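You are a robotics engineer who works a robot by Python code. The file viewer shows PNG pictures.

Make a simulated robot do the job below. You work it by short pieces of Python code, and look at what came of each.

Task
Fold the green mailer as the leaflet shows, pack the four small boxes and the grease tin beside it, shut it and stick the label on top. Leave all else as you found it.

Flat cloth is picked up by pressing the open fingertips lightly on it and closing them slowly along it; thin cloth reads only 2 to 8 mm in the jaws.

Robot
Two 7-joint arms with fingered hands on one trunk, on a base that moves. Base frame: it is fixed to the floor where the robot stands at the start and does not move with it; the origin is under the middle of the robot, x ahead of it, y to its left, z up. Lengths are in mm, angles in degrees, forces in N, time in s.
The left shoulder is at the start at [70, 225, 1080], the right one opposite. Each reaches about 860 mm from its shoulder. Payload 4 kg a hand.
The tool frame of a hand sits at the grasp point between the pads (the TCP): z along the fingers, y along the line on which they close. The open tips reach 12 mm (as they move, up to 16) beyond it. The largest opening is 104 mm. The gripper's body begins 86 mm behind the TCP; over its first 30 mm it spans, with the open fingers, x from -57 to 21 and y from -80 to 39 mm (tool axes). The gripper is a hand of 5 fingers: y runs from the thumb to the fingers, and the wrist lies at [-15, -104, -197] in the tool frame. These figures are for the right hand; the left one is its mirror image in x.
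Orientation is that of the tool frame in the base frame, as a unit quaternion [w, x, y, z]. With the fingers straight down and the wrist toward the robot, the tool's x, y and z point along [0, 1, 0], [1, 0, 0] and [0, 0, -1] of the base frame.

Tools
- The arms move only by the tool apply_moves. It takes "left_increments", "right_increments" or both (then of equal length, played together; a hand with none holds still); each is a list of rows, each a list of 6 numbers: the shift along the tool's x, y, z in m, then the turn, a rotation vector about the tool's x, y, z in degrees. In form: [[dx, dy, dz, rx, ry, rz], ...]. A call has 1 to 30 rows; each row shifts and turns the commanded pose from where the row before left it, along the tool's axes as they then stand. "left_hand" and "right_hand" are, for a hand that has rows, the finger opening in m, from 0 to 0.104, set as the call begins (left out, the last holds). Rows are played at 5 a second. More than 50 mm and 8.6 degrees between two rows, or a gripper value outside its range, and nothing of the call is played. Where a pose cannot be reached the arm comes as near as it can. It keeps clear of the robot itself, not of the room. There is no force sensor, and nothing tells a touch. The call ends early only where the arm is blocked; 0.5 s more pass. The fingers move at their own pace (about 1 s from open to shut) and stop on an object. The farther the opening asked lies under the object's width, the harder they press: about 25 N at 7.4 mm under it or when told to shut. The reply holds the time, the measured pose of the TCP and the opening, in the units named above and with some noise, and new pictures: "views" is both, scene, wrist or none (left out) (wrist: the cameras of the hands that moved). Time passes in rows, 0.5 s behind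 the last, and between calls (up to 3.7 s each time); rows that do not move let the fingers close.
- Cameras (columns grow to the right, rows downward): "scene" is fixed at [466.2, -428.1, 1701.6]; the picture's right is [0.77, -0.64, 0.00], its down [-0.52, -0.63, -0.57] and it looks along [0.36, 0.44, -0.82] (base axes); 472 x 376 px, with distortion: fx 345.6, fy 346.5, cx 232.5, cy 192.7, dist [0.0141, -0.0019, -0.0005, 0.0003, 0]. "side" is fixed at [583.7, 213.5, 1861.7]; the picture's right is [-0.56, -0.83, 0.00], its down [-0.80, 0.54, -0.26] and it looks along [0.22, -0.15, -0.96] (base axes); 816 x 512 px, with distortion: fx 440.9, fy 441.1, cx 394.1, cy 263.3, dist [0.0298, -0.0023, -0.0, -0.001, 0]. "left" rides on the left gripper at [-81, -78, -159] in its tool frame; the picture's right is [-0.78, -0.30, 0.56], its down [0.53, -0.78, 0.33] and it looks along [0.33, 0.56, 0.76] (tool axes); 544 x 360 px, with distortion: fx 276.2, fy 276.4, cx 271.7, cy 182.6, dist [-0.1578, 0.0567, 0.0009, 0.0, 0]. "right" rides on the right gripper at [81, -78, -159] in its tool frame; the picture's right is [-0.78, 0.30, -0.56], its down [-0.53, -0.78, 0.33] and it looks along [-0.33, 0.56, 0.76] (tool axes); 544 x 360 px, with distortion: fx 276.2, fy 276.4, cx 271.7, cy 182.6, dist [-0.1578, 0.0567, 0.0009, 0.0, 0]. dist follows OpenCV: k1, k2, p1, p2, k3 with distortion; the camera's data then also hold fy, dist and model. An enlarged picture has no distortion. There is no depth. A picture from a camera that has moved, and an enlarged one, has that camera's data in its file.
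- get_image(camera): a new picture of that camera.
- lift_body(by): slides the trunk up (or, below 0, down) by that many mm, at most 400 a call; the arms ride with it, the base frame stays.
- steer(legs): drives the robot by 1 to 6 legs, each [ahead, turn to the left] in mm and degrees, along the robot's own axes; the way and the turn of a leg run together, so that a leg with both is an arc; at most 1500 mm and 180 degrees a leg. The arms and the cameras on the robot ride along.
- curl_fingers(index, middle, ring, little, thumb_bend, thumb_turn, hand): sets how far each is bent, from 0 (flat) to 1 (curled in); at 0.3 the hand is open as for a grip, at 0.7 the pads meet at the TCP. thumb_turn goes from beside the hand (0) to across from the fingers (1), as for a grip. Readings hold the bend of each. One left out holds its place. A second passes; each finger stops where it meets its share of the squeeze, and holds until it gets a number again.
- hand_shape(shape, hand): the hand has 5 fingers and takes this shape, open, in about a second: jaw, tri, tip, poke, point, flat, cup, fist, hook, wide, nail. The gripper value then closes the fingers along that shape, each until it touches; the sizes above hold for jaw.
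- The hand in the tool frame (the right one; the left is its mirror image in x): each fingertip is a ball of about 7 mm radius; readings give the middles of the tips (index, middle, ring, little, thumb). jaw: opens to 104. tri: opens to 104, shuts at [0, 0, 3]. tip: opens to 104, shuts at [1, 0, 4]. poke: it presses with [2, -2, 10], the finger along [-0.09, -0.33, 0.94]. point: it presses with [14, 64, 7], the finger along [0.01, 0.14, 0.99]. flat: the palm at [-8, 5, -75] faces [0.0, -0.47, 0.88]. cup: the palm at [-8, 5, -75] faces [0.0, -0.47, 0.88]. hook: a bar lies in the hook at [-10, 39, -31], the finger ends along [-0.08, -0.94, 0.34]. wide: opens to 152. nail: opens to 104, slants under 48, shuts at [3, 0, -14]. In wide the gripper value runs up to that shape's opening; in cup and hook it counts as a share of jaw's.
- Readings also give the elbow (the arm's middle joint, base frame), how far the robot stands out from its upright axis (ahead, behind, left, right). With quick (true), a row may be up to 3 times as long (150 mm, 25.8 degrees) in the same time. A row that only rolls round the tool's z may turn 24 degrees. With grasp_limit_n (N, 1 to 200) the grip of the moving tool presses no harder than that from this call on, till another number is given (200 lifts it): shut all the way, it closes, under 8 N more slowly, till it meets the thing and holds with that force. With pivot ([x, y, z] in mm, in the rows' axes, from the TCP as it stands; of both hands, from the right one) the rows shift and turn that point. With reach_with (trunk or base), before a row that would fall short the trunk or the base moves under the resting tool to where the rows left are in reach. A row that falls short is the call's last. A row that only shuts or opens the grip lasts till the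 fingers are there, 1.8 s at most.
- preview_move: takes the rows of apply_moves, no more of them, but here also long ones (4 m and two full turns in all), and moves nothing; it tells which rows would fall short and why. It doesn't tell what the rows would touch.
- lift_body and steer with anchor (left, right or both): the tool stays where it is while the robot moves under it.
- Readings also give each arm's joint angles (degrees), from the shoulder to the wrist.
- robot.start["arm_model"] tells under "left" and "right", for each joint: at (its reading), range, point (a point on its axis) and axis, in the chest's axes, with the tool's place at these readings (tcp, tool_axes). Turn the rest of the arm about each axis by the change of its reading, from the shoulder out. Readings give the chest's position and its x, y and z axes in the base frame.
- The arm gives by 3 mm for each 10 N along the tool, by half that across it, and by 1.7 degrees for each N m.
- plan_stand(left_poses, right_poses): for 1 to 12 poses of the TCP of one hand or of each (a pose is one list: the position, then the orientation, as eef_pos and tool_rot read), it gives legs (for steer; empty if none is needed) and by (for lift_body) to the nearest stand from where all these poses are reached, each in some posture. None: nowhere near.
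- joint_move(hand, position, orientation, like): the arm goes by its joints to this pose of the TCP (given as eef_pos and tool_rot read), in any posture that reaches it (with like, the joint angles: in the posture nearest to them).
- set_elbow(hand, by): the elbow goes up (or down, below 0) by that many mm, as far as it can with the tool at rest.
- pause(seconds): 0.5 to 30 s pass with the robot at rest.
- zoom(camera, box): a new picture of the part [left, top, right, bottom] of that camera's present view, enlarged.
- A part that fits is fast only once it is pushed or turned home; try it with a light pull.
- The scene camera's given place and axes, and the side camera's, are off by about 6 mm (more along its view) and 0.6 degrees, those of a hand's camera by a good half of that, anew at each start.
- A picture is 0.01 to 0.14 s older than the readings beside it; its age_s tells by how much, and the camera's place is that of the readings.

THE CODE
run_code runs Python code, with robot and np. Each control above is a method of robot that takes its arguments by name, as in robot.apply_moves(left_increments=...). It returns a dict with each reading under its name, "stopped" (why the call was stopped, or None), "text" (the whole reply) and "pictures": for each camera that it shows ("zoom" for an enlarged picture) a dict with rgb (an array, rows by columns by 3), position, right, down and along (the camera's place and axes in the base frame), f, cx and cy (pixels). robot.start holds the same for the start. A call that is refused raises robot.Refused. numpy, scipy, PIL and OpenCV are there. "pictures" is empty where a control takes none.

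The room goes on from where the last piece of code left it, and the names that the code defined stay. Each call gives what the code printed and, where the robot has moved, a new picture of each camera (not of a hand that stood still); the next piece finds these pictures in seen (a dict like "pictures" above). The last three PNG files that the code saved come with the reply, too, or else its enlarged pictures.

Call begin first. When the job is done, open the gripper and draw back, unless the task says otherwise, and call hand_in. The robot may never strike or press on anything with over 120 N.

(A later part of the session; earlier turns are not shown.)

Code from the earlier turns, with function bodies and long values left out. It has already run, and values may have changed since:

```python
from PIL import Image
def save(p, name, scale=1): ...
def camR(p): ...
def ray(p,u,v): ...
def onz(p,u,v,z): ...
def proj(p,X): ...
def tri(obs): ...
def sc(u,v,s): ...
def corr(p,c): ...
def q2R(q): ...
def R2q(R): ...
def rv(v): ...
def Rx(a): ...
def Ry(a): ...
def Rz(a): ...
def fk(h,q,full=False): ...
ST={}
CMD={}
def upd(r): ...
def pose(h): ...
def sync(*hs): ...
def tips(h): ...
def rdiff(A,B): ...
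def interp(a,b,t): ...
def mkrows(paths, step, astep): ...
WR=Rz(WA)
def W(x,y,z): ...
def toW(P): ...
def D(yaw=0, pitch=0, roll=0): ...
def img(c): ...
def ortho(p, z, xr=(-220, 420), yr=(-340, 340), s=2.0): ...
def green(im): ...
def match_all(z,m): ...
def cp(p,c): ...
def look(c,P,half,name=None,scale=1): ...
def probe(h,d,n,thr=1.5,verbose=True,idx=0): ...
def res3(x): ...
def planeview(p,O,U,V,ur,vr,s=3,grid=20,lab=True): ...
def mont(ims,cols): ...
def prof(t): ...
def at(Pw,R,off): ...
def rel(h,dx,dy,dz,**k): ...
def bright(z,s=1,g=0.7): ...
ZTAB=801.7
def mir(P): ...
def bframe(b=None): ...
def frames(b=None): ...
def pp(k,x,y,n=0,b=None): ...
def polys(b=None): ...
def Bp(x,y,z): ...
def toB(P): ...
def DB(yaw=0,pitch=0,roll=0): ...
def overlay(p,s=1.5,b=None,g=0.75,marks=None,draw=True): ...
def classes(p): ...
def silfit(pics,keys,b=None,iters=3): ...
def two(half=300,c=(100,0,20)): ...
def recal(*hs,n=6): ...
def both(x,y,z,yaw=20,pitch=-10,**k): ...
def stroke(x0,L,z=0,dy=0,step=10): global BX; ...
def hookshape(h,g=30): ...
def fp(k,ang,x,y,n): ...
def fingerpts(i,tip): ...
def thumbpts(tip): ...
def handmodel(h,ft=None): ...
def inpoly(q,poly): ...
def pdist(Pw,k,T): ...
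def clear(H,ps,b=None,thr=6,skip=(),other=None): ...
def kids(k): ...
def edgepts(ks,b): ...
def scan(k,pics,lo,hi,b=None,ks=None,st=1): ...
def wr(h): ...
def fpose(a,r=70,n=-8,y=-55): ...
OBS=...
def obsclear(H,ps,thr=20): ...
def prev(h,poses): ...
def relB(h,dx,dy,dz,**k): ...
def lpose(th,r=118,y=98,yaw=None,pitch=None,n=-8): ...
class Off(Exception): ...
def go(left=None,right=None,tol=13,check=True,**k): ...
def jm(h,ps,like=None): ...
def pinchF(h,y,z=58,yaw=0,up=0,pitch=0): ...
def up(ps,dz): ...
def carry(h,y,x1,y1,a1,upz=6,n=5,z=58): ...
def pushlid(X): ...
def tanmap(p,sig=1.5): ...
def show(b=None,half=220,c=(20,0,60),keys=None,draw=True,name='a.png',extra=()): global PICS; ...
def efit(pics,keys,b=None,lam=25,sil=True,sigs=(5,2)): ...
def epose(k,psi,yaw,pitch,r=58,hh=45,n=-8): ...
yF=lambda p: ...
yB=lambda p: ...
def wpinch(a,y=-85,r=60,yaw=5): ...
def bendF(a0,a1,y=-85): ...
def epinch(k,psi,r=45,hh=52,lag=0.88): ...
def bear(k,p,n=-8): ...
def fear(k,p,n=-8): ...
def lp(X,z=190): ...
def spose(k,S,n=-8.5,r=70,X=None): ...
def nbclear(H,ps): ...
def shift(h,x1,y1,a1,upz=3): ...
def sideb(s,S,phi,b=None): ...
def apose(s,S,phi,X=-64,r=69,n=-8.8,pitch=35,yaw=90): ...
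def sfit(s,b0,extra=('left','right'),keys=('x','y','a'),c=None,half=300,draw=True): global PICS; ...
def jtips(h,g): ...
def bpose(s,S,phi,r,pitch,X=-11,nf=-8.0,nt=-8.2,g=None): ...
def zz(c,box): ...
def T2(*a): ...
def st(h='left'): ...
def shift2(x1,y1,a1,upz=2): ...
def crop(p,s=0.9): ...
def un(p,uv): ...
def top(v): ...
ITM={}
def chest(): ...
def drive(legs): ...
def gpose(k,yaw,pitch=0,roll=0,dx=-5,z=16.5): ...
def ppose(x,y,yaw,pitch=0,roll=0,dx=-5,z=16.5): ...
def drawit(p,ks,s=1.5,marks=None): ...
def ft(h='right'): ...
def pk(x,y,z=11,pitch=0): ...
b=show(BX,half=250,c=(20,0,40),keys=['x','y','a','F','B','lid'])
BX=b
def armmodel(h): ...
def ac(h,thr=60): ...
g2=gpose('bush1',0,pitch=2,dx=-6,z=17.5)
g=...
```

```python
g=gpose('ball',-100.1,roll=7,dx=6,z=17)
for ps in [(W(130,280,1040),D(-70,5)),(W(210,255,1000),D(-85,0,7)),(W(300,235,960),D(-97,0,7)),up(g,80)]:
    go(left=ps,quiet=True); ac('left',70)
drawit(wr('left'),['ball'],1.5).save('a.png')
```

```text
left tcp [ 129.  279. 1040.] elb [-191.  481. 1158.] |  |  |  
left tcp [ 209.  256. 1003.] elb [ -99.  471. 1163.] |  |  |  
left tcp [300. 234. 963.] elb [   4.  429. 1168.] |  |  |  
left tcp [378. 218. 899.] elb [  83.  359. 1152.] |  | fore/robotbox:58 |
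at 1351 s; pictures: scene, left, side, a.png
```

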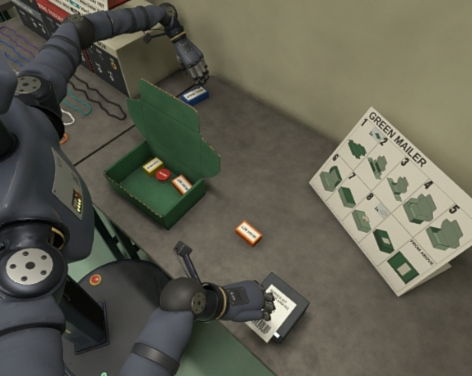

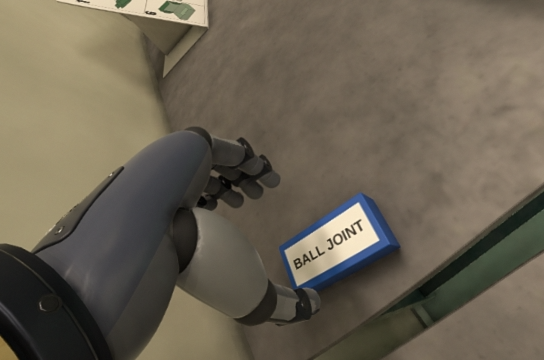

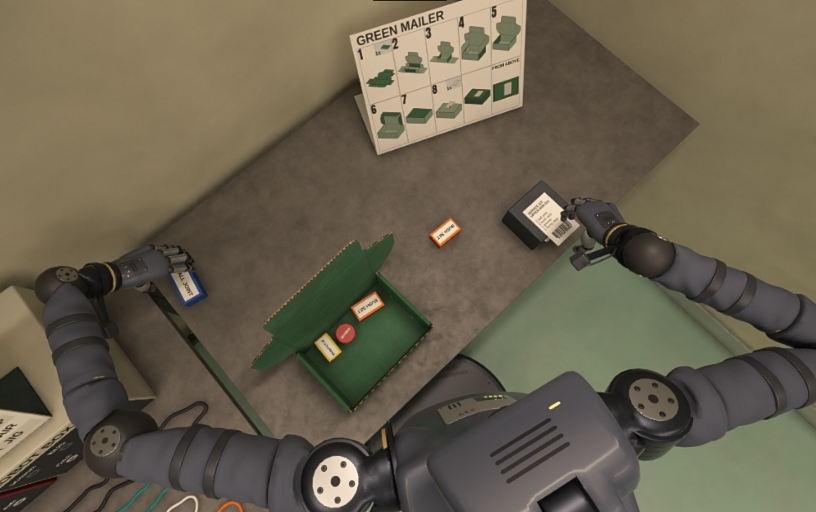

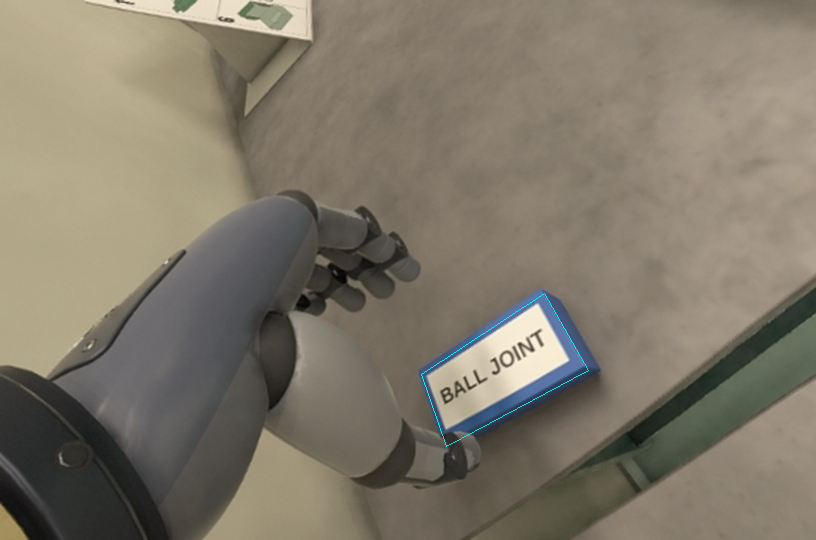

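```python
go(left=up(g,30),step=15,quiet=True); go(left=g,step=8); ac('left',70); go(lg=0,lim=10,hold=7,quiet=True); ft('left')
go(left=up(g,12),step=4,quiet=True); upd(robot.pause(seconds=1)); ft('left')
ITM['ball'][:3]=[150,236,10]; g2=gpose('ball',-80,roll=7,dx=6,z=17)
H=handmodel('left')
for x in (150,110,70,30,0):
    ITM['ball'][0]=x; print(x,clear(H,up(gpose('ball',-80,roll=7,dx=6,z=17),12),BX,thr=40).replace('table','t'),prev('left',[up(gpose('ball',-80,roll=7,dx=6,z=17),12)]).split('\n')[0][:120])
drawit(wr('left'),[],1.5).save('a.png')
```

```text
left pos [1045.2  502.3  817.9] err [ 1.1 -1.5 -0. ] rot [ 0.3 -0.   0.2] q [69, 68, -91, 45, 139, -71, -110] gap 73.8
left tcp [379. 218. 818.] elb [  95.  336. 1119.] |  | fore/robotbox:48 |  
45.4 [[-6.2, 30.3, 3.4], [11.6, 30.1, 3.7], [28.0, 29.7, -0.2], [0.0, -31.2, 2.6]]
44.1 [[-6.2, 30.3, 3.4], [11.0, 29.7, 4.0], [27.9, 30.1, 0.7], [0.3, -30.6, 3.1]]
150 idx3/t:17 th3/t:18 mid3/t:19 ring3/t:24 mid2/t:29 idx2/t:30 every row is in reach
110 idx3/t:17 th3/t:18 mid3/t:19 ring3/t:24 mid2/t:29 idx2/t:30 every row is in reach
70 idx3/t:17 th3/t:18 mid3/t:19 ring3/t:24 mid1/dL:27 palm/dL:27 every row is in reach
30 idx3/t:17 th3/t:18 mid3/t:19 ring3/t:24 mid2/t:29 idx2/t:30 every row is in reach
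0 idx3/t:17 th3/t:18 mid3/t:19 ring3/t:24 mid2/t:29 idx2/t:30 every row is in reach
at 1359 s; pictures: scene, left, side, a.png
```

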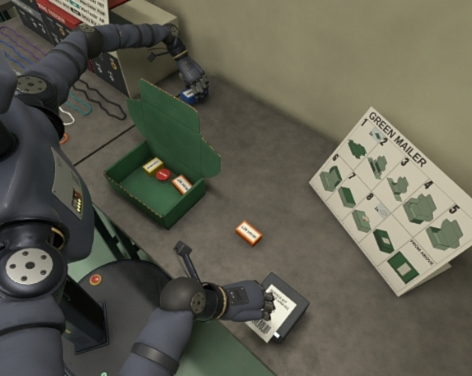

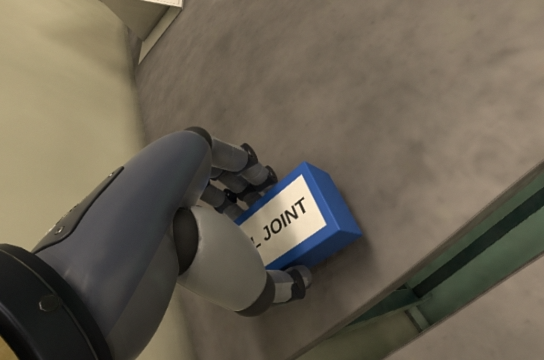

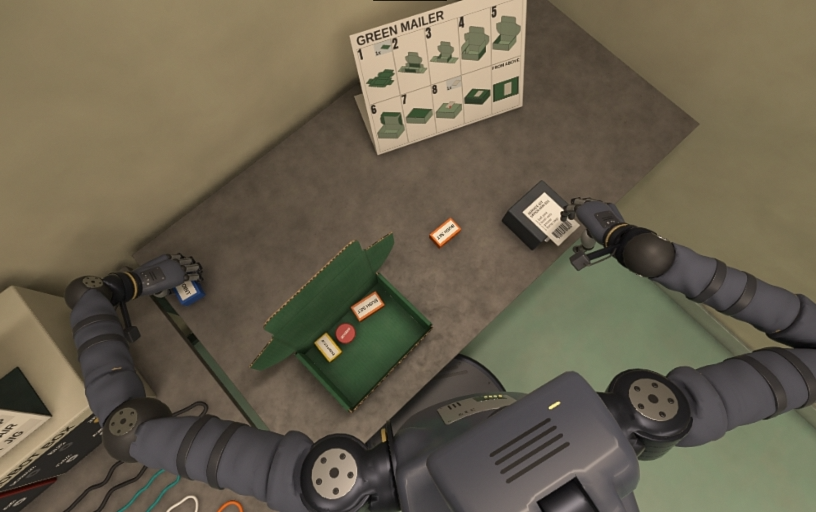

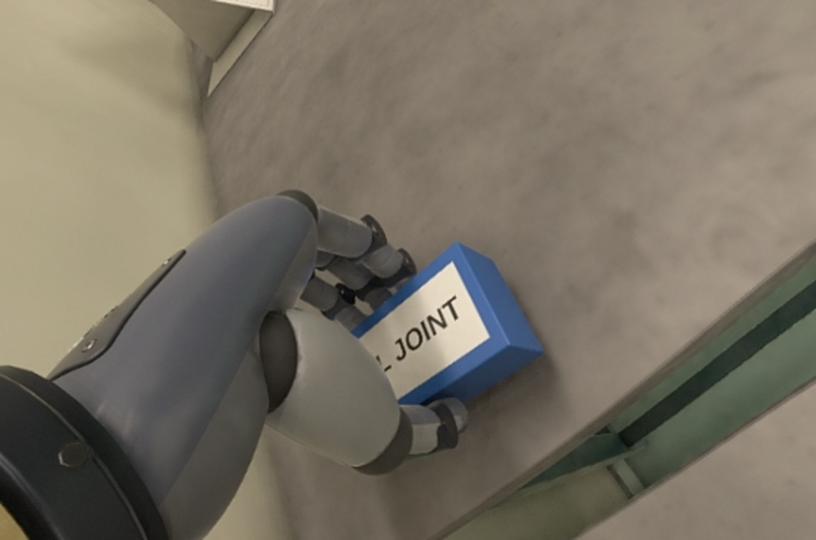

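```python
for x,y,yaw in [(320,218,-96),(250,222,-92),(170,232,-86),(90,236,-82),(10,228,-76)]:
    ITM['ball'][:3]=[x,y,yaw+90]; g2=gpose('ball',yaw,roll=7,dx=6,z=17)
    go(left=up(g2,12),step=14,quiet=True); ac('left',60); print(ST['left_finger_gap'])
go(left=g2,step=4,quiet=True); go(lg=66,lim=200,hold=4,quiet=True); go(left=up(g2,30),step=10,quiet=True); go(left=up(g2,90),quiet=True)
p1=wr('left')
go(left=(W(-40,330,1000),D(-70,0)),quiet=True); ac('left')
drawit(p1,['ball'],1.5).save('a.png')
```

```text
left tcp [316. 220. 829.] elb [  41.  402. 1148.] |  | fore/robotbox:25 |  
44.1
left tcp [242. 222. 831.] elb [ -14.  439. 1176.] |  | fore/robotbox:37 |  
44.6
left tcp [162. 232. 829.] elb [ -74.  462. 1201.] |  |  |  
44.6
left tcp [ 84. 237. 830.] elb [-132.  472. 1232.] |  |  |  
43.9
left tcp [  5. 227. 831.] elb [-178.  468. 1262.] |  |  |  
44.1
Traceback (most recent call last):
  File "code154", line 6, in <module>
    go(left=(W(-40,330,1000),D(-70,0)),quiet=True); ac('left')
    ~~^^^^^^^^^^^^^^^^^^^^^^^^^^^^^^^^^^^^^^^^^^^^
  File "code59", line 13, in go
    if 'fall short' in t: raise Off('preview: '+t[:400])
                          ^^^^^^^^^^^^^^^^^^^^^^^^^^^^^^
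Off: preview: left hand would fall short: row 1 (row 1: joint 2, 4 at its end (1 is at the shoulder); short by 117.0 mm and 7.0 degrees; another posture of the arm reaches the last pose; with reach_with the robot looks for a place from which the rows are in reach)
left fingertips at the last pose, as now bent (base frame): [[628.0, 515.0, 995.0], [643.0, 523.0, 995.0], [657.0, 530.0, 999.0], [671.0, 536.0, 1012
at 1372 s; pictures: scene, left, side
```

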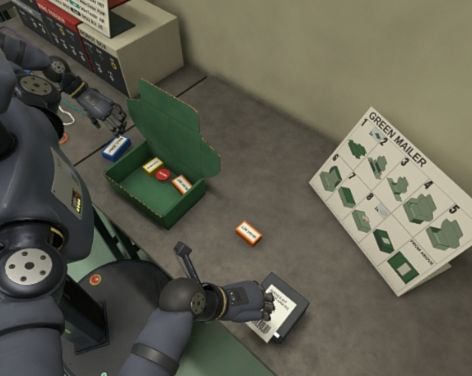

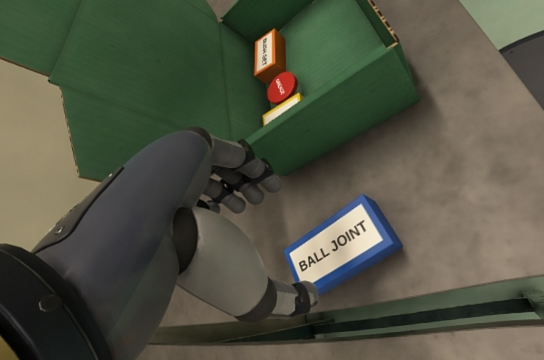

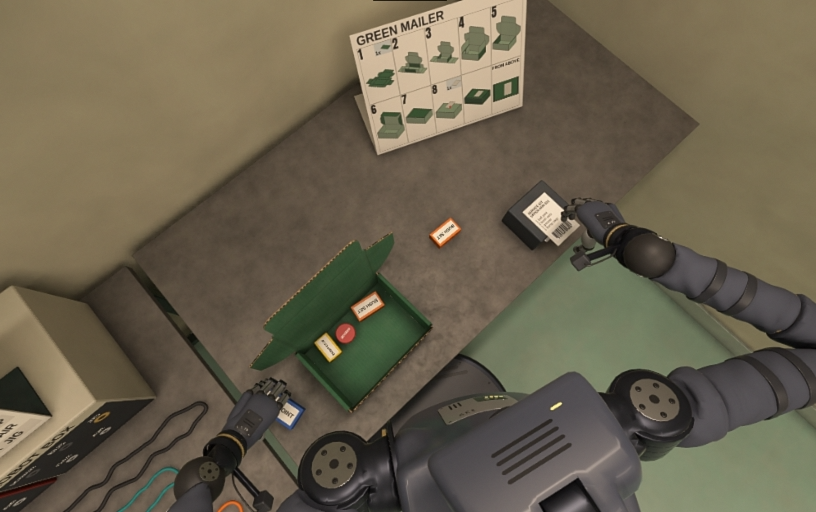

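```python
go(left=up(CMD['left'],25),quiet=True)
drive([[0,30.9],[-160,0]]); ac('left'); ac('right')
b=show(BX,half=330,c=(20,0,40),keys=['x','y','a','F','B','lid']); BX=b
mont([drawit(PICS[0],['ball','bush1'],1),drawit(PICS[1],['ball','bush1'],1.35)],2).save('b.png')
```

```text
left [57.5, 142.2, -100.1, 143.9, 128.2, -26.9, -83.6]
Traceback (most recent call last):
  File "code155", line 1, in <module>
    go(left=up(CMD['left'],25),quiet=True)
    ~~^^^^^^^^^^^^^^^^^^^^^^^^^^^^^^^^^^^^
  File "code59", line 19, in go
    if e>tol: print(h,ST[h+'_joint angles']); raise Off('%s off by %.0f'%(h,e))
                                              ^^^^^^^^^^^^^^^^^^^^^^^^^^^^^^^^^
Off: left off by 24
at 1372 s; pictures: scene, left, side
```

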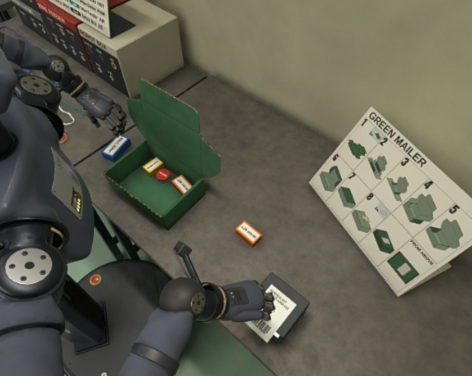

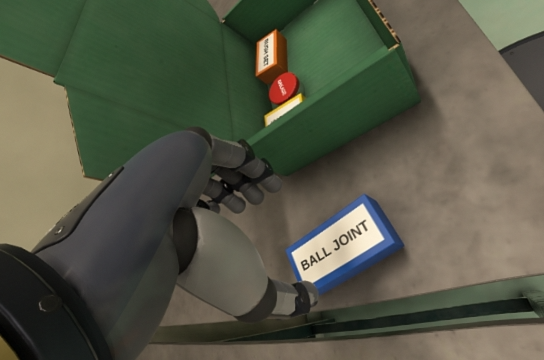

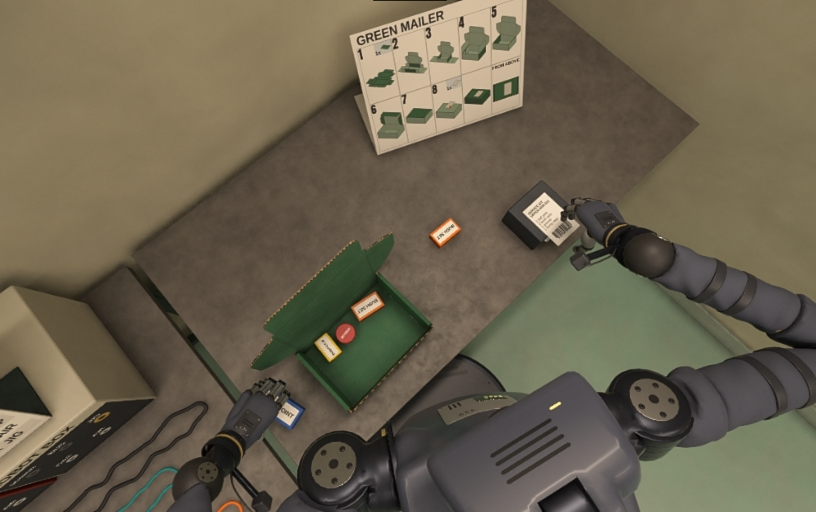

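```python
sync(); print(toW(pose('left')[0]))
upd(robot.lift_body(by=20))
r=upd(robot.steer(legs=[[0,30.9],[-160,0]])); print(r['stopped'],chest()); sync()
rel('left',60,-20,0,quiet=True,check=False,tol=40); sync(); recal()
ac('left'); ac('right')
b=show(BX,half=330,c=(20,0,40),keys=['x','y','a','F','B','lid']); BX=b
mont([drawit(PICS[0],['ball','bush1'],1),drawit(PICS[1],['ball','bush1'],1.35)],2).save('a.png')
```

```text
[  3.9 226.5 909.4]
None [-507.6   -7.5 1189.7   -0.1]
left [53.6, 137.7, -95.4, 144.0, 127.0, -23.1, -78.0]
Traceback (most recent call last):
  File "code156", line 4, in <module>
    rel('left',60,-20,0,quiet=True,check=False,tol=40); sync(); recal()
    ~~~^^^^^^^^^^^^^^^^^^^^^^^^^^^^^^^^^^^^^^^^^^^^^^^
  File "code18", line 2, in rel
    def rel(h,dx,dy,dz,**k): return go(**{h:(CMD[h][0]+WR@np.array([dx,dy,dz],float),CMD[h][1])},**k)
                                    ~~^^^^^^^^^^^^^^^^^^^^^^^^^^^^^^^^^^^^^^^^^^^^^^^^^^^^^^^^^^^^^^^
  File "code59", line 19, in go
    if e>tol: print(h,ST[h+'_joint angles']); raise Off('%s off by %.0f'%(h,e))
                                              ^^^^^^^^^^^^^^^^^^^^^^^^^^^^^^^^^
Off: left off by 44
at 1377 s; pictures: scene, right, left, side
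```

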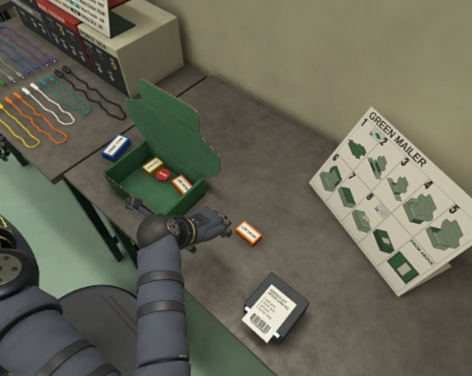

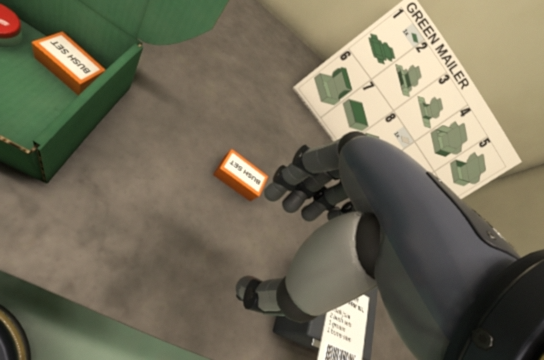

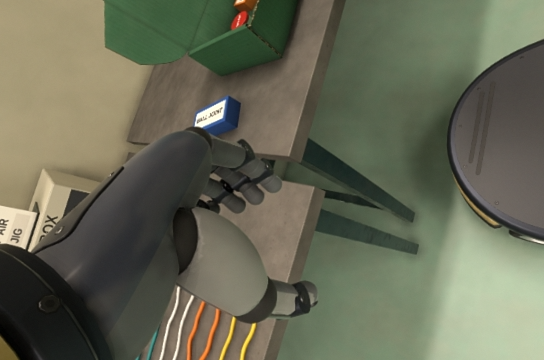

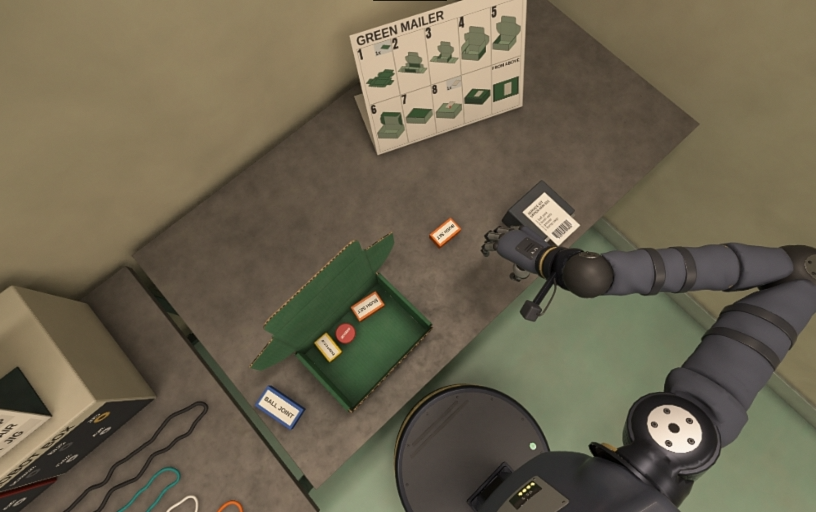

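```python
sync(); p,R=pose('left'); print(toW(p),toW(p+R@np.array([15,-104,-197.])))
t1=(p+WR@np.array([40,50,0.]),R); t2=(p+WR@np.array([200,20,30.]),D(-60))
print(prev('left',[t1,t2]))
go(left=[t1,t2],tol=60); sync(); recal(); ac('left'); ac('right')
b=show(BX,half=330,c=(20,0,40),keys=['x','y','a','F','B','lid']); BX=b
mont([drawit(PICS[0],['ball','bush1'],1),drawit(PICS[1],['ball','bush1'],1.35)],2).save('a.png')
```

```text
[-307.8  371.   928.7] [-388.   438.5 1125.9]
every row is in reach
left fingertips at the last pose, as now bent (base frame): [[560.0, 567.0, 956.0], [573.0, 577.0, 956.0], [585.0, 587.0, 960.0], [599.0, 595.0, 972.0], [514.0, 634.0, 957.0]]
left pos [539.5 603.2 959.9] err [1.3 1.1 1.2] rot [-0.2 -0.1 -0.4] q [49, 96, -58, 109, 122, -56, -58] gap 66.7
recal left [ 1.3 -1.  -0.7 -0.   0.   0.5]
recal right [ 0.5 -0.5 -0.3  0.1 -0.1 -0.1]
left tcp [-105.  390.  959.] elb [-444.  550. 1210.] |  |  |  
right tcp [ -97. -320.  987.] elb [-422. -563. 1190.] |  |  |  
{'x': -13.8, 'y': -8.5, 'a': 2.9, 'F': 88.4, 'B': 84.8, 'lid': 0.4}
at 1383 s; pictures: scene, left, side, a.png
```

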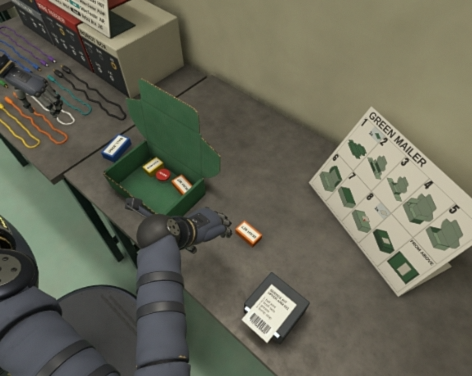

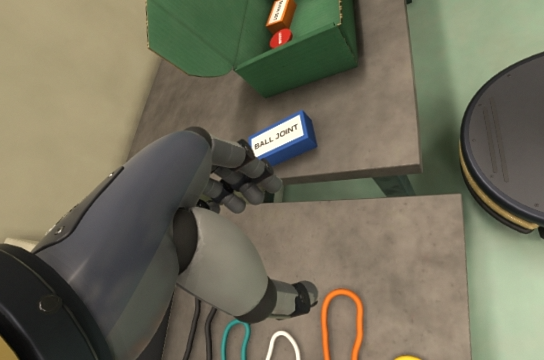

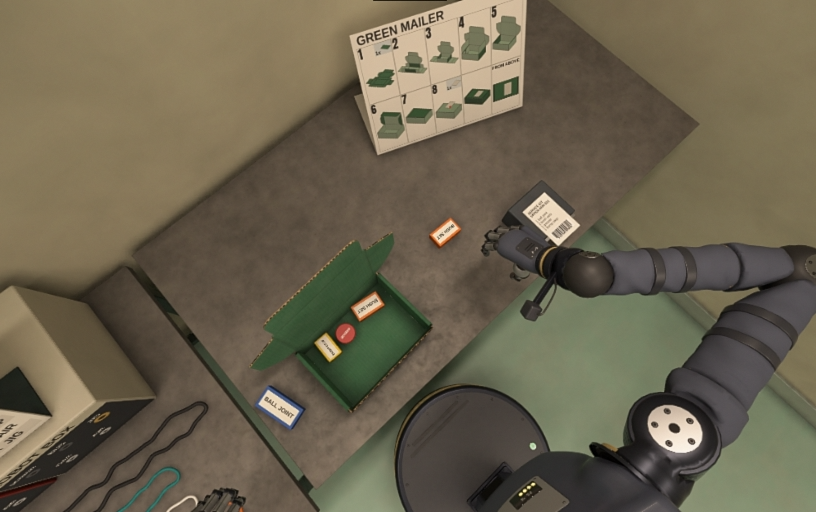

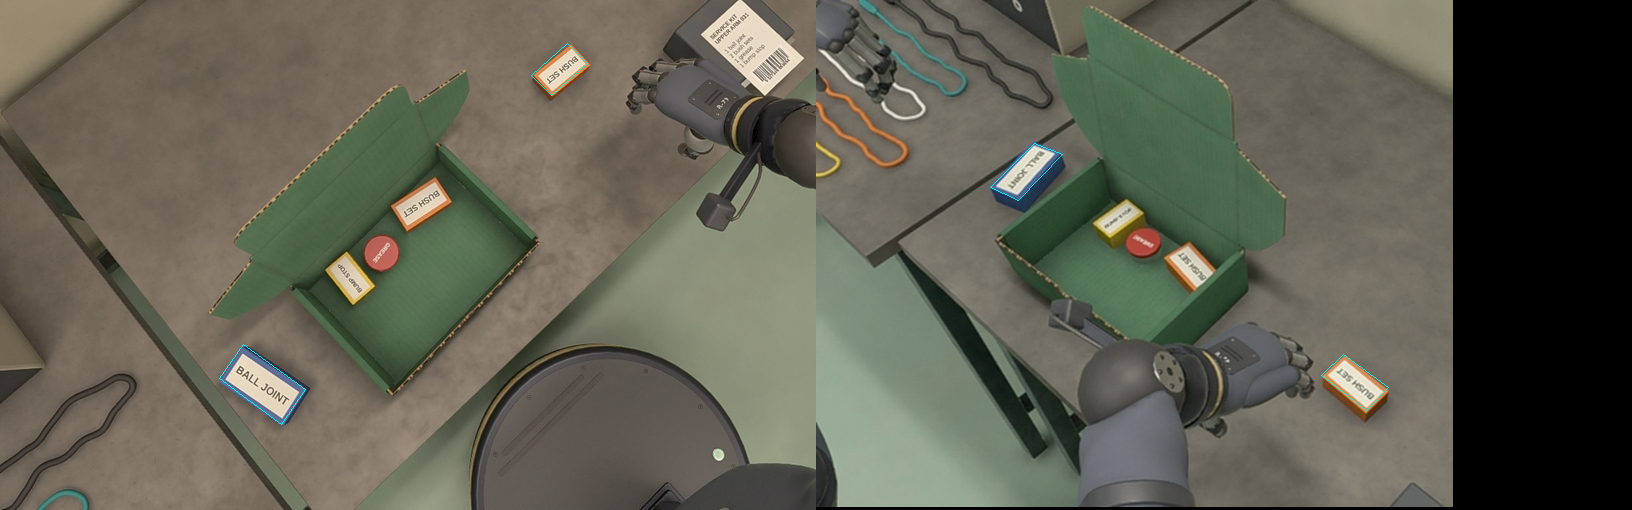

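```python
for nm,Q,hh in [('yellow',[(345,251),(375,286),(354,306),(325,271)],26.9),('bush2',[(437,178),(452,201),(406,231),(391,207)],25.2),('tin',[(381,253)],19.4)]:
    print(nm,[toB(onz(PICS[0],u,v,803+hh))[:2].round().tolist() for u,v in Q])
ITM['bush1'][0]-=2
g=gpose('bush1',0,dx=-6,z=16.5); p=ppose(-17,-56,0,dx=-6)
print(clear(handmodel('right',jtips('right',52)),p,BX,thr=14,skip=('base',)))
go(right=[up(g,130),up(g,35)],rg=64,quiet=True); go(right=g,step=8,quiet=True); go(rg=0,lim=8,hold=7,quiet=True); ft()
go(right=up(g,15),step=5,quiet=True); ft()
go(right=[(W(0,-270,850),D(0)),(W(-25,-235,930),D(0))],step=16,quiet=True); ft()
go(right=[up(p,110)],step=16,quiet=True); ft()
go(right=up(p,15),step=10,quiet=True); go(right=p,step=4); go(rg=50,lim=200,hold=4,quiet=True)
go(right=up(p,35),step=8,quiet=True); go(right=up(p,130),quiet=True); go(right=(W(-40,-300,980),D(20)),quiet=True)
b=show(BX,half=250,c=(20,0,40),keys=['x','y','a','F','B','lid']); BX=b
```

```text
yellow [[84.0, 51.0], [24.0, 54.0], [25.0, 90.0], [83.0, 87.0]]
bush2 [[68.0, -100.0], [32.0, -92.0], [47.0, -22.0], [83.0, -30.0]]
tin [[50.0, 20.0]]
idx3/table:7 mid3/table:7 th3/table:8 ring3/table:11
33.9 [[6.1, 22.7, 4.3], [-10.6, 22.5, 4.2], [-28.2, 20.2, -0.1], [1.5, -27.6, 3.0]]
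33.8 [[5.2, 21.6, 4.3], [-10.6, 22.5, 4.2], [-27.2, 21.1, 0.1], [0.0, -28.0, 3.0]]
32.9 [[5.2, 21.6, 4.3], [-10.6, 22.5, 4.2], [-28.3, 21.7, 0.7], [-1.4, -29.5, 3.3]]
32.3 [[5.2, 21.6, 4.3], [-10.6, 22.5, 4.2], [-27.5, 20.9, 0.3], [-0.8, -28.8, 3.1]]
right pos [681.9 168.9 820.3] err [-0.8  0.7  0.6] rot [ 0.   0.  -0.1] q [54, 30, -82, 113, 21, -84, 78] gap 32.0
{'x': -13.7, 'y': -8.5, 'a': 2.9, 'F': 87.9, 'B': 85.0, 'lid': 0.4}
at 1409 s; pictures: scene, right, side, a.png
```

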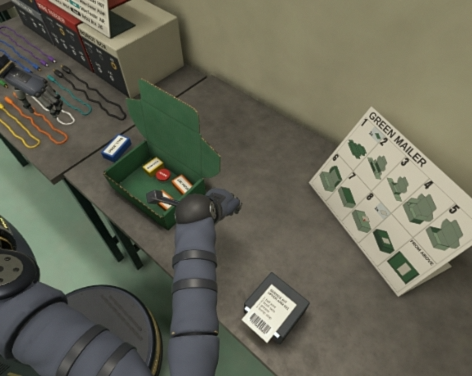

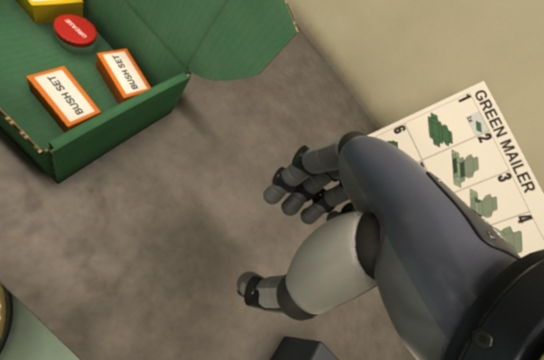

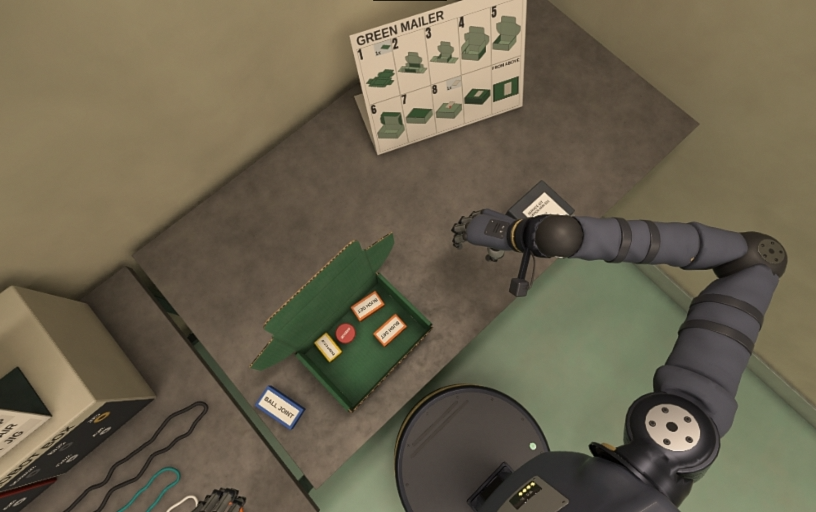

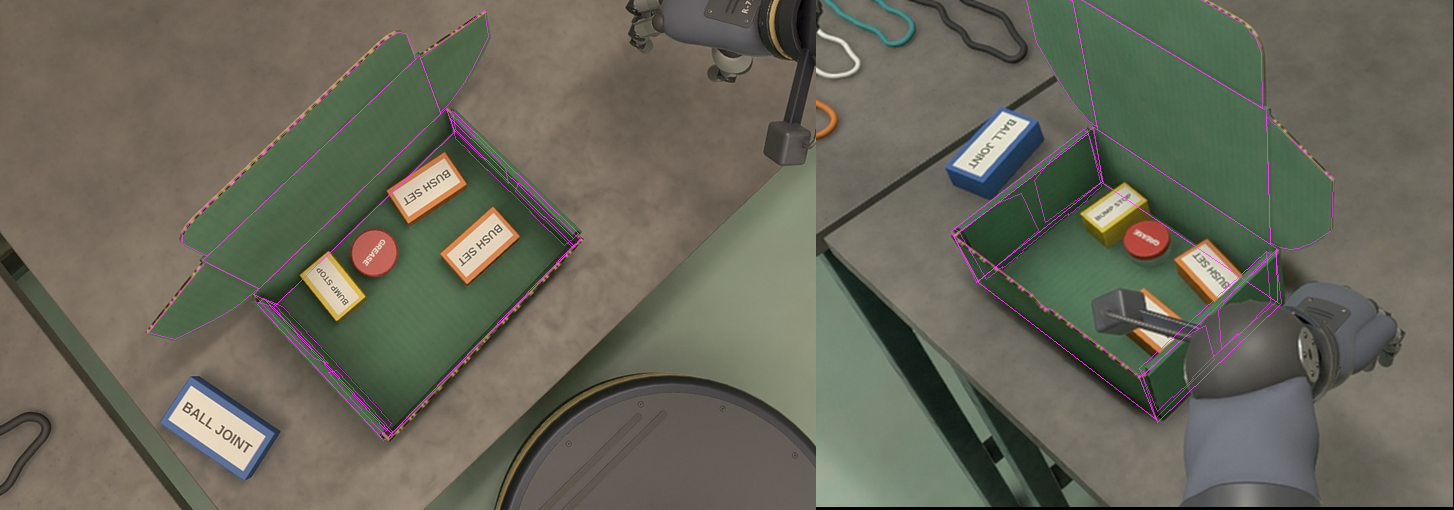

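```python
Q=np.array([toW(onz(PICS[0],u,v,ZTAB+26.6))[:2] for u,v in[(192,377),(274,431),(245,479),(161,423)]]); e=(Q[0]-Q[1]+Q[3]-Q[2])/2
ITM['ball'][:3]=[*Q.mean(0),np.degrees(np.arctan2(e[1],e[0]))]; print(ITM['ball'])
ya=ITM['ball'][2]-90
g=gpose('ball',ya,dx=6,z=17); p=ppose(-22,39,0,dx=6,z=17)
H=handmodel('left',jtips('left',72))
for z in (0,40,80,120): print(clear(H,up(g,z),BX,thr=25,skip=('base',)))
print(clear(handmodel('left',jtips('left',58)),p,BX,thr=14,skip=('base',)))
path=[(W(-45,225,835),D(-70)),(W(-50,215,930),D(-40)),(W(-45,120,935),D(-10)),up(p,112)]
H2=handmodel('left',jtips('left',46))
for q in path: print(clear(H2,q,BX,thr=25))
print(prev('left',[up(g,100),g]+path+[p]).split('\n')[0])
go(left=[(W(-40,250,930),g[1]),up(g,50)],lg=72,quiet=True); go(left=g,step=8,quiet=True); go(lg=0,lim=10,hold=7,quiet=True); ft('left')
go(left=up(g,13),step=5,quiet=True); ft('left')
go(left=path[0],step=14,quiet=True); upd(robot.pause(seconds=1)); ft('left')
drawit(wr('left'),[],1.5).save('a.png')
```

```text
[  8.9 228.2  16.6  96.9  48.8  26.6]
idx3/table:6 mid3/table:6 th3/table:7 ring3/table:10 mid2/table:18 idx2/table:21

ring1/dL:20 ring2/dL:20 lit1/dL:21 lit2/dL:21 lit3/dL:24
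lit3/dL:13 lit2/dL:18 ring2/dL:21 ring3/dL:21 ring1/dL:21 lit1/dL:23
idx3/table:8 mid3/table:8 th3/table:8 ring3/table:12 th1/F:12
idx3/table:22 mid3/table:22 th3/table:23



every row is in reach
42.8 [[-5.9, 27.7, 3.8], [10.9, 28.1, 3.2], [27.2, 28.4, 0.3], [0.7, -33.1, 3.2]]
42.8 [[-6.1, 27.8, 5.1], [10.9, 28.1, 3.2], [27.2, 28.4, 0.3], [-0.9, -32.5, 2.4]]
43.5 [[-6.1, 27.8, 5.1], [10.8, 27.9, 3.2], [27.2, 28.4, 0.3], [-0.9, -32.5, 2.4]]
at 1420 s; pictures: scene, left, side, a.png
```

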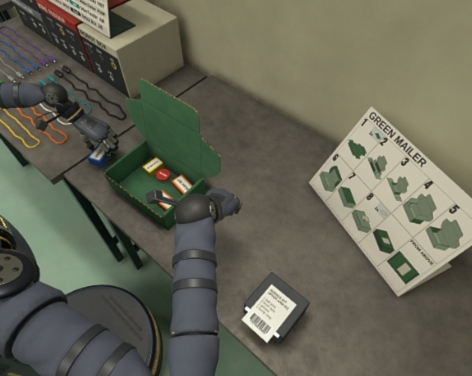

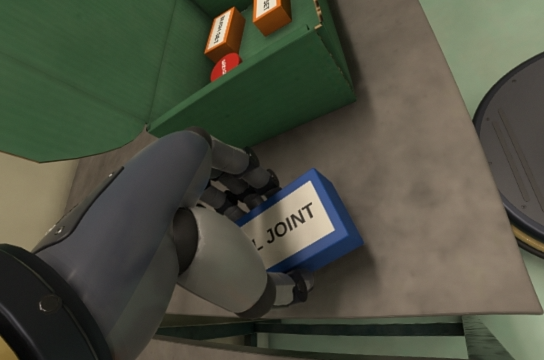

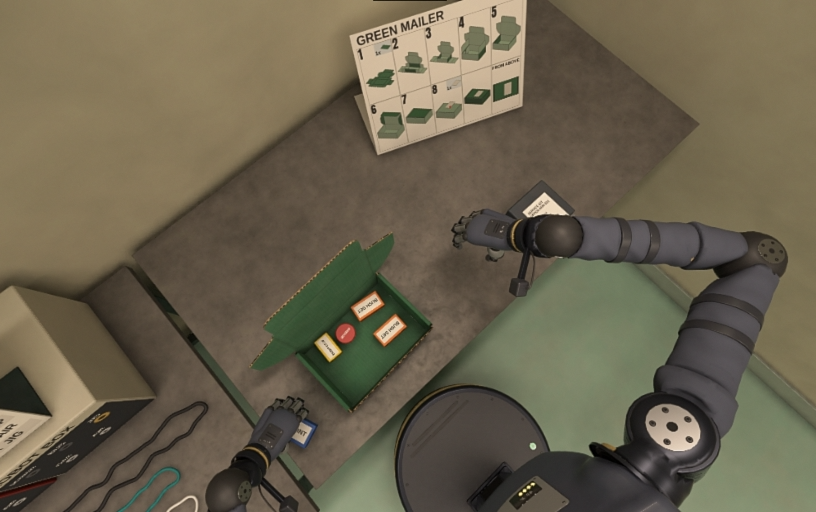

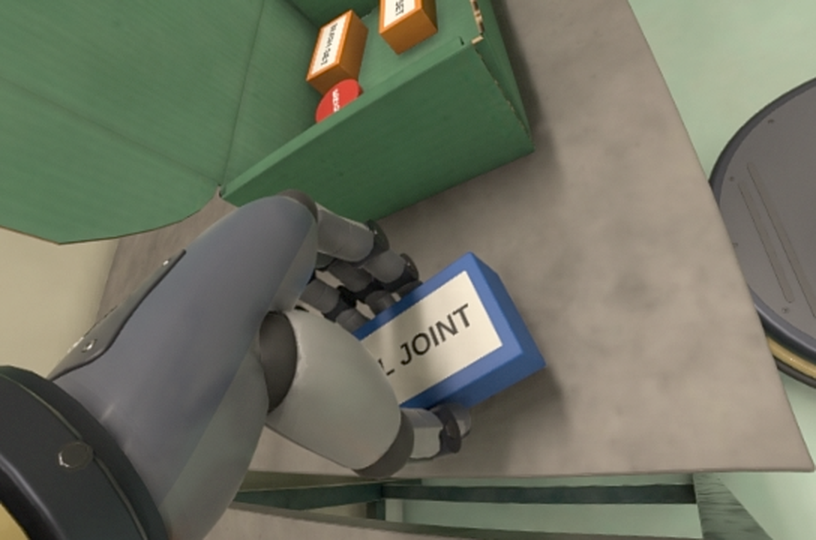

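```python
go(left=path[1:],step=14,astep=4,quiet=True); ft('left')
go(left=up(p,40),step=10,quiet=True); p1=wr('left'); go(left=up(p,12),step=7,quiet=True); go(left=p,step=4); go(lg=58,lim=200,hold=4,quiet=True)
go(left=up(p,35),step=8,quiet=True); go(left=up(p,130),quiet=True); go(left=(W(-60,300,980),D(-30)),quiet=True)
b=show(BX,half=250,c=(20,0,40),keys=['x','y','a','F','B','lid']); BX=b
```

```text
43.4 [[-6.6, 27.4, 3.7], [11.7, 27.0, 3.3], [26.8, 27.3, -0.2], [-0.9, -32.5, 2.4]]
left pos [660.9 248.1 824.1] err [-0.7 -0.5  3.9] rot [-0.   0.2  0.1] q [48, 25, -77, 113, 16, -93, 80] gap 43.4
{'x': -9.6, 'y': -6.2, 'a': 2.0, 'F': 87.7, 'B': 84.9, 'lid': 0.4}
at 1437 s; pictures: scene, left, side, a.png
```

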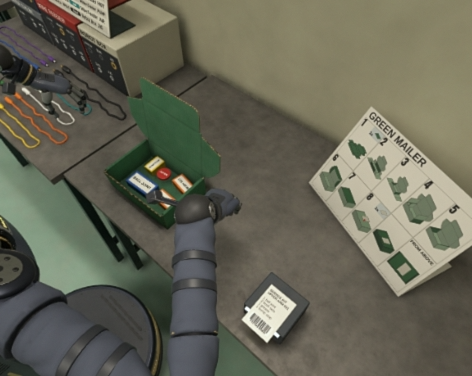

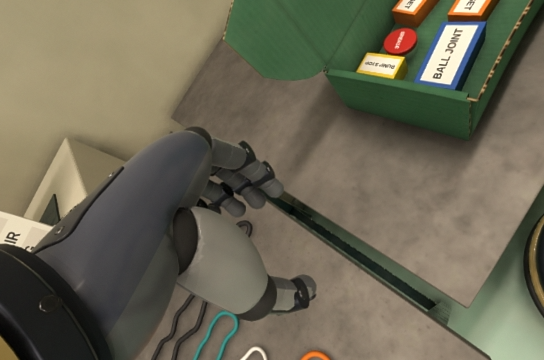

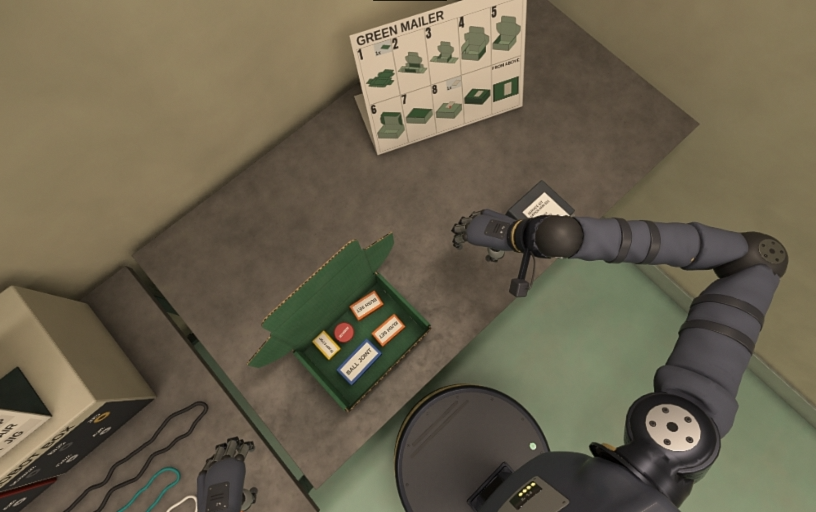

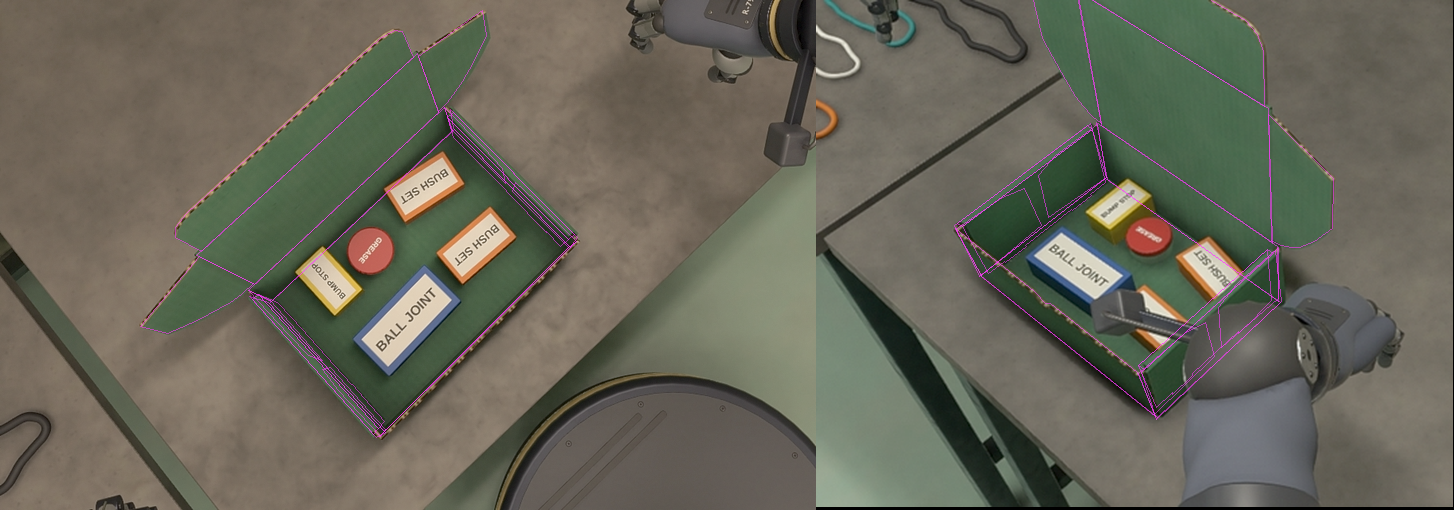

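```python
for nm,Q,hh in [('ball',[(426,266),(460,300),(389,376),(353,341)],26.6),('bush1',[(490,207),(516,237),(464,283),(437,254)],25.2),('bush2',[(443,152),(464,183),(405,222),(384,191)],25.2),('yellow',[(326,246),(362,293),(334,316),(296,269)],26.9),('tin',[(371,250)],19.4)]:
    print(nm,[toB(onz(PICS[0],u,v,803+hh))[:2].round().tolist() for u,v in Q])
HRj=handmodel('right',jtips('right',60))
for X in (26,30,34,38):
    hp=(Bp(X,-16,29),DB(88,-3)); print(X,clear(HRj,hp,BX,thr=20,skip=('base',)))
def dpose(s,phi,r=60,lid=None,psi=None,roll=80,g=104,x=250,n=-8.2,b=None):
    h='left' if s>0 else 'right'; k='dL' if s>0 else 'dR'; bb=dict(b or BX,**{k:phi})
    if lid is not None: bb['lid']=lid
    psi=np.interp(phi,[0,60,140],[8,18,42]) if psi is None else psi
    return at(pp(k,x,s*(116.5+r),n,bb),DB(s*psi,0,-s*roll),jtips(h,g)[1]),bb
hp=(Bp(32,-16,29),DB(88,-3)); HLj=handmodel('left',jtips('left',104))
for ph in (0,20,45,70,90,110,125,140):
    ps,bb=dpose(1,ph,lid=2); print(ph,toB(ps[0]).round(),clear(HLj,ps,bb,thr=8,other=(HRj,hp)),'| R',clear(HRj,hp,bb,thr=25,skip=('base','lid','B','dR','IR','PR','SR','eBR')))
p0=dpose(1,0,r=105,n=-16)[0]
print(prev('left',[p0]+[dpose(1,ph,lid=2)[0] for ph in (0,20,45,70,90,110,125,140)]))
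print(prev('right',[up(hp,110),hp]))
Image.new('RGB',(8,8)).save('a.png')
```

```text
ball [[-1.0, -9.0], [-47.0, -10.0], [-51.0, 87.0], [-4.0, 90.0]]
bush1 [[-3.0, -94.0], [-42.0, -92.0], [-38.0, -25.0], [0.0, -25.0]]
bush2 [[70.0, -99.0], [33.0, -92.0], [45.0, -24.0], [82.0, -30.0]]
yellow [[82.0, 48.0], [24.0, 53.0], [26.0, 87.0], [85.0, 84.0]]
tin [[49.0, 19.0]]
26 lit3/B:10 lit2/B:11 lit1/B:12 lit1/lid:12 lit2/lid:12 palm/lid:12
30 lit3/B:6 lit2/B:7 lit1/B:8 lit1/lid:8 lit2/lid:8 palm/lid:8
34 lit3/B:2 lit2/B:3 lit1/B:4 lit1/lid:4 palm/lid:4 lit2/lid:4
38 lit3/B:-2 lit2/B:-1 lit1/B:-0 lit1/lid:0 palm/lid:0 lit2/lid:0
0 [ 45. 170. 177.] idx2/dL:-4 idx3/dL:-4 mid3/dL:-0 ring3/dL:0 mid2/dL:5 ring2/dL:6 | R wrist/T:15 idx3/table:17 mid3/table:17 ring3/table:21 th3/table:22
20 [ 25. 166. 178.] idx3/dL:-1 mid3/dL:-0 idx2/dL:0 ring3/dL:3 | R wrist/T:15 idx3/table:17 mid3/table:17 ring3/table:21 th3/table:22
45 [  2. 151. 179.] idx3/dL:-2 mid3/dL:-0 ring3/dL:5 idx2/dL:5 | R wrist/T:15 idx3/table:17 mid3/table:17 ring3/table:21 th3/table:22
70 [-13. 125. 180.] idx3/dL:-3 mid3/dL:-0 ring3/dL:6 | R wrist/T:15 idx3/table:17 mid3/table:17 ring3/table:21 th3/table:22
90 [-18. 100. 180.] idx3/dL:-3 mid3/dL:-0 ring3/dL:6 | R wrist/T:15 idx3/table:17 mid3/table:17 ring3/table:21 th3/table:22
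110 [-14.  73. 180.] idx3/dL:-3 mid3/dL:-0 ring3/dL:6 | R wrist/T:15 idx3/table:17 mid3/table:17 ring3/table:21 th3/table:22
125 [ -6.  54. 180.] idx3/dL:-2 mid3/dL:-0 ring3/dL:6 | R wrist/T:15 idx3/table:17 mid3/table:17 ring3/table:21 th3/table:22
140 [  6.  38. 180.] idx3/dL:-2 mid3/dL:-0 ring3/dL:6 | R wrist/T:15 idx3/table:17 mid3/table:17 ring3/table:21 th3/table:22
every row is in reach
left fingertips at the last pose, as now bent (base frame): [[717.0, 288.0, 989.0], [715.0, 289.0, 972.0], [710.0, 294.0, 956.0], [700.0, 305.0, 945.0], [671.0, 231.0, 984.0]]
every row is in reach
right fingertips at the last pose, as now bent (base frame): [[717.0, 244.0, 826.0], [733.0, 248.0, 826.0], [750.0, 251.0, 830.0], [764.0, 254.0, 842.0], [732.0, 181.0, 831.0]]
at 1437 s; pictures: scene, side, a.png
```

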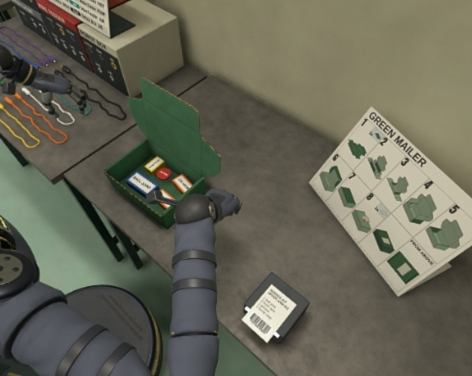

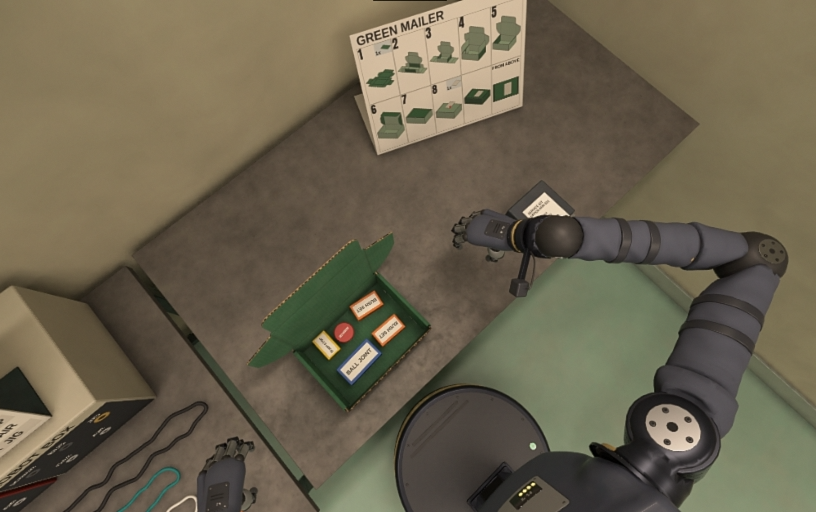

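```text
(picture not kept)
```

```python
hp=at(Bp(38,20,21.5),DB(90,15.5),[-11,37,4])
print(clear(HRj,hp,BX,thr=20,skip=('base',)),[toB(hp[0]+hp[1]@t).round() for t in jtips('right',60)])
hu=(hp[0]+WR@np.array([-25,0,125.]),hp[1])
print(clear(HRj,hu,BX,thr=30,skip=('base',)))
go(right=[(W(-45,-230,960),D(60,10)),hu],rg=60,quiet=True); go(right=up(hp,40),step=15,quiet=True); go(right=up(hp,12),step=10,quiet=True); go(right=hp,step=4); ft()
p0=dpose(1,0,r=108,n=-16)[0]
go(left=[(p0[0]+WR@np.array([-40,70,20.]),p0[1]),p0],lg=104); ac('left')
go(left=dpose(1,0,r=60,n=-16)[0],step=10)
b=show(BX,half=280,c=(40,40,100),keys=['x','y','a','B','lid','dL','dR'],extra=['left','right'])
```

```text
th3/table:-4 lit3/B:11 palm/lid:11 lit2/B:11 lit1/B:11 lit1/lid:12 [array([21., 20., 22.]), array([38., 20., 22.]), array([54., 20., 26.]), array([69., 17., 38.]), array([ 27., -52.,   3.])]

right pos [721.8 213.2 827.2] err [-1.2  1.3  8.7] rot [-0.5 -0.5  0.3] q [52, 28, -66, 78, 104, -55, -65] gap 60.7
60.7 [[5.7, 37.3, 3.9], [-10.7, 37.5, 3.4], [-28.3, 38.0, -0.1], [0.2, -38.5, 3.0]]
left pos [706.8 448.8 980.9] err [-1.7  0.6  2.3] rot [-0.1  0.1  0. ] q [12, 62, -27, 104, 139, -18, 4] gap 97.0
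left tcp [ 37. 215. 981.] elb [-386.  502. 1037.] |  |  | idx3/dL:30 
left pos [715.9 401.5 980.5] err [-1.3  0.5  1.9] rot [-0.1  0.1  0. ] q [22, 62, -40, 108, 132, -8, 11] gap 94.5
{'x': -10.0, 'y': -4.7, 'a': 2.3, 'B': 84.2, 'lid': 2.8, 'dL': 0.9, 'dR': 2.2}
at 1452 s; pictures: scene, right, left, side, a.png
```

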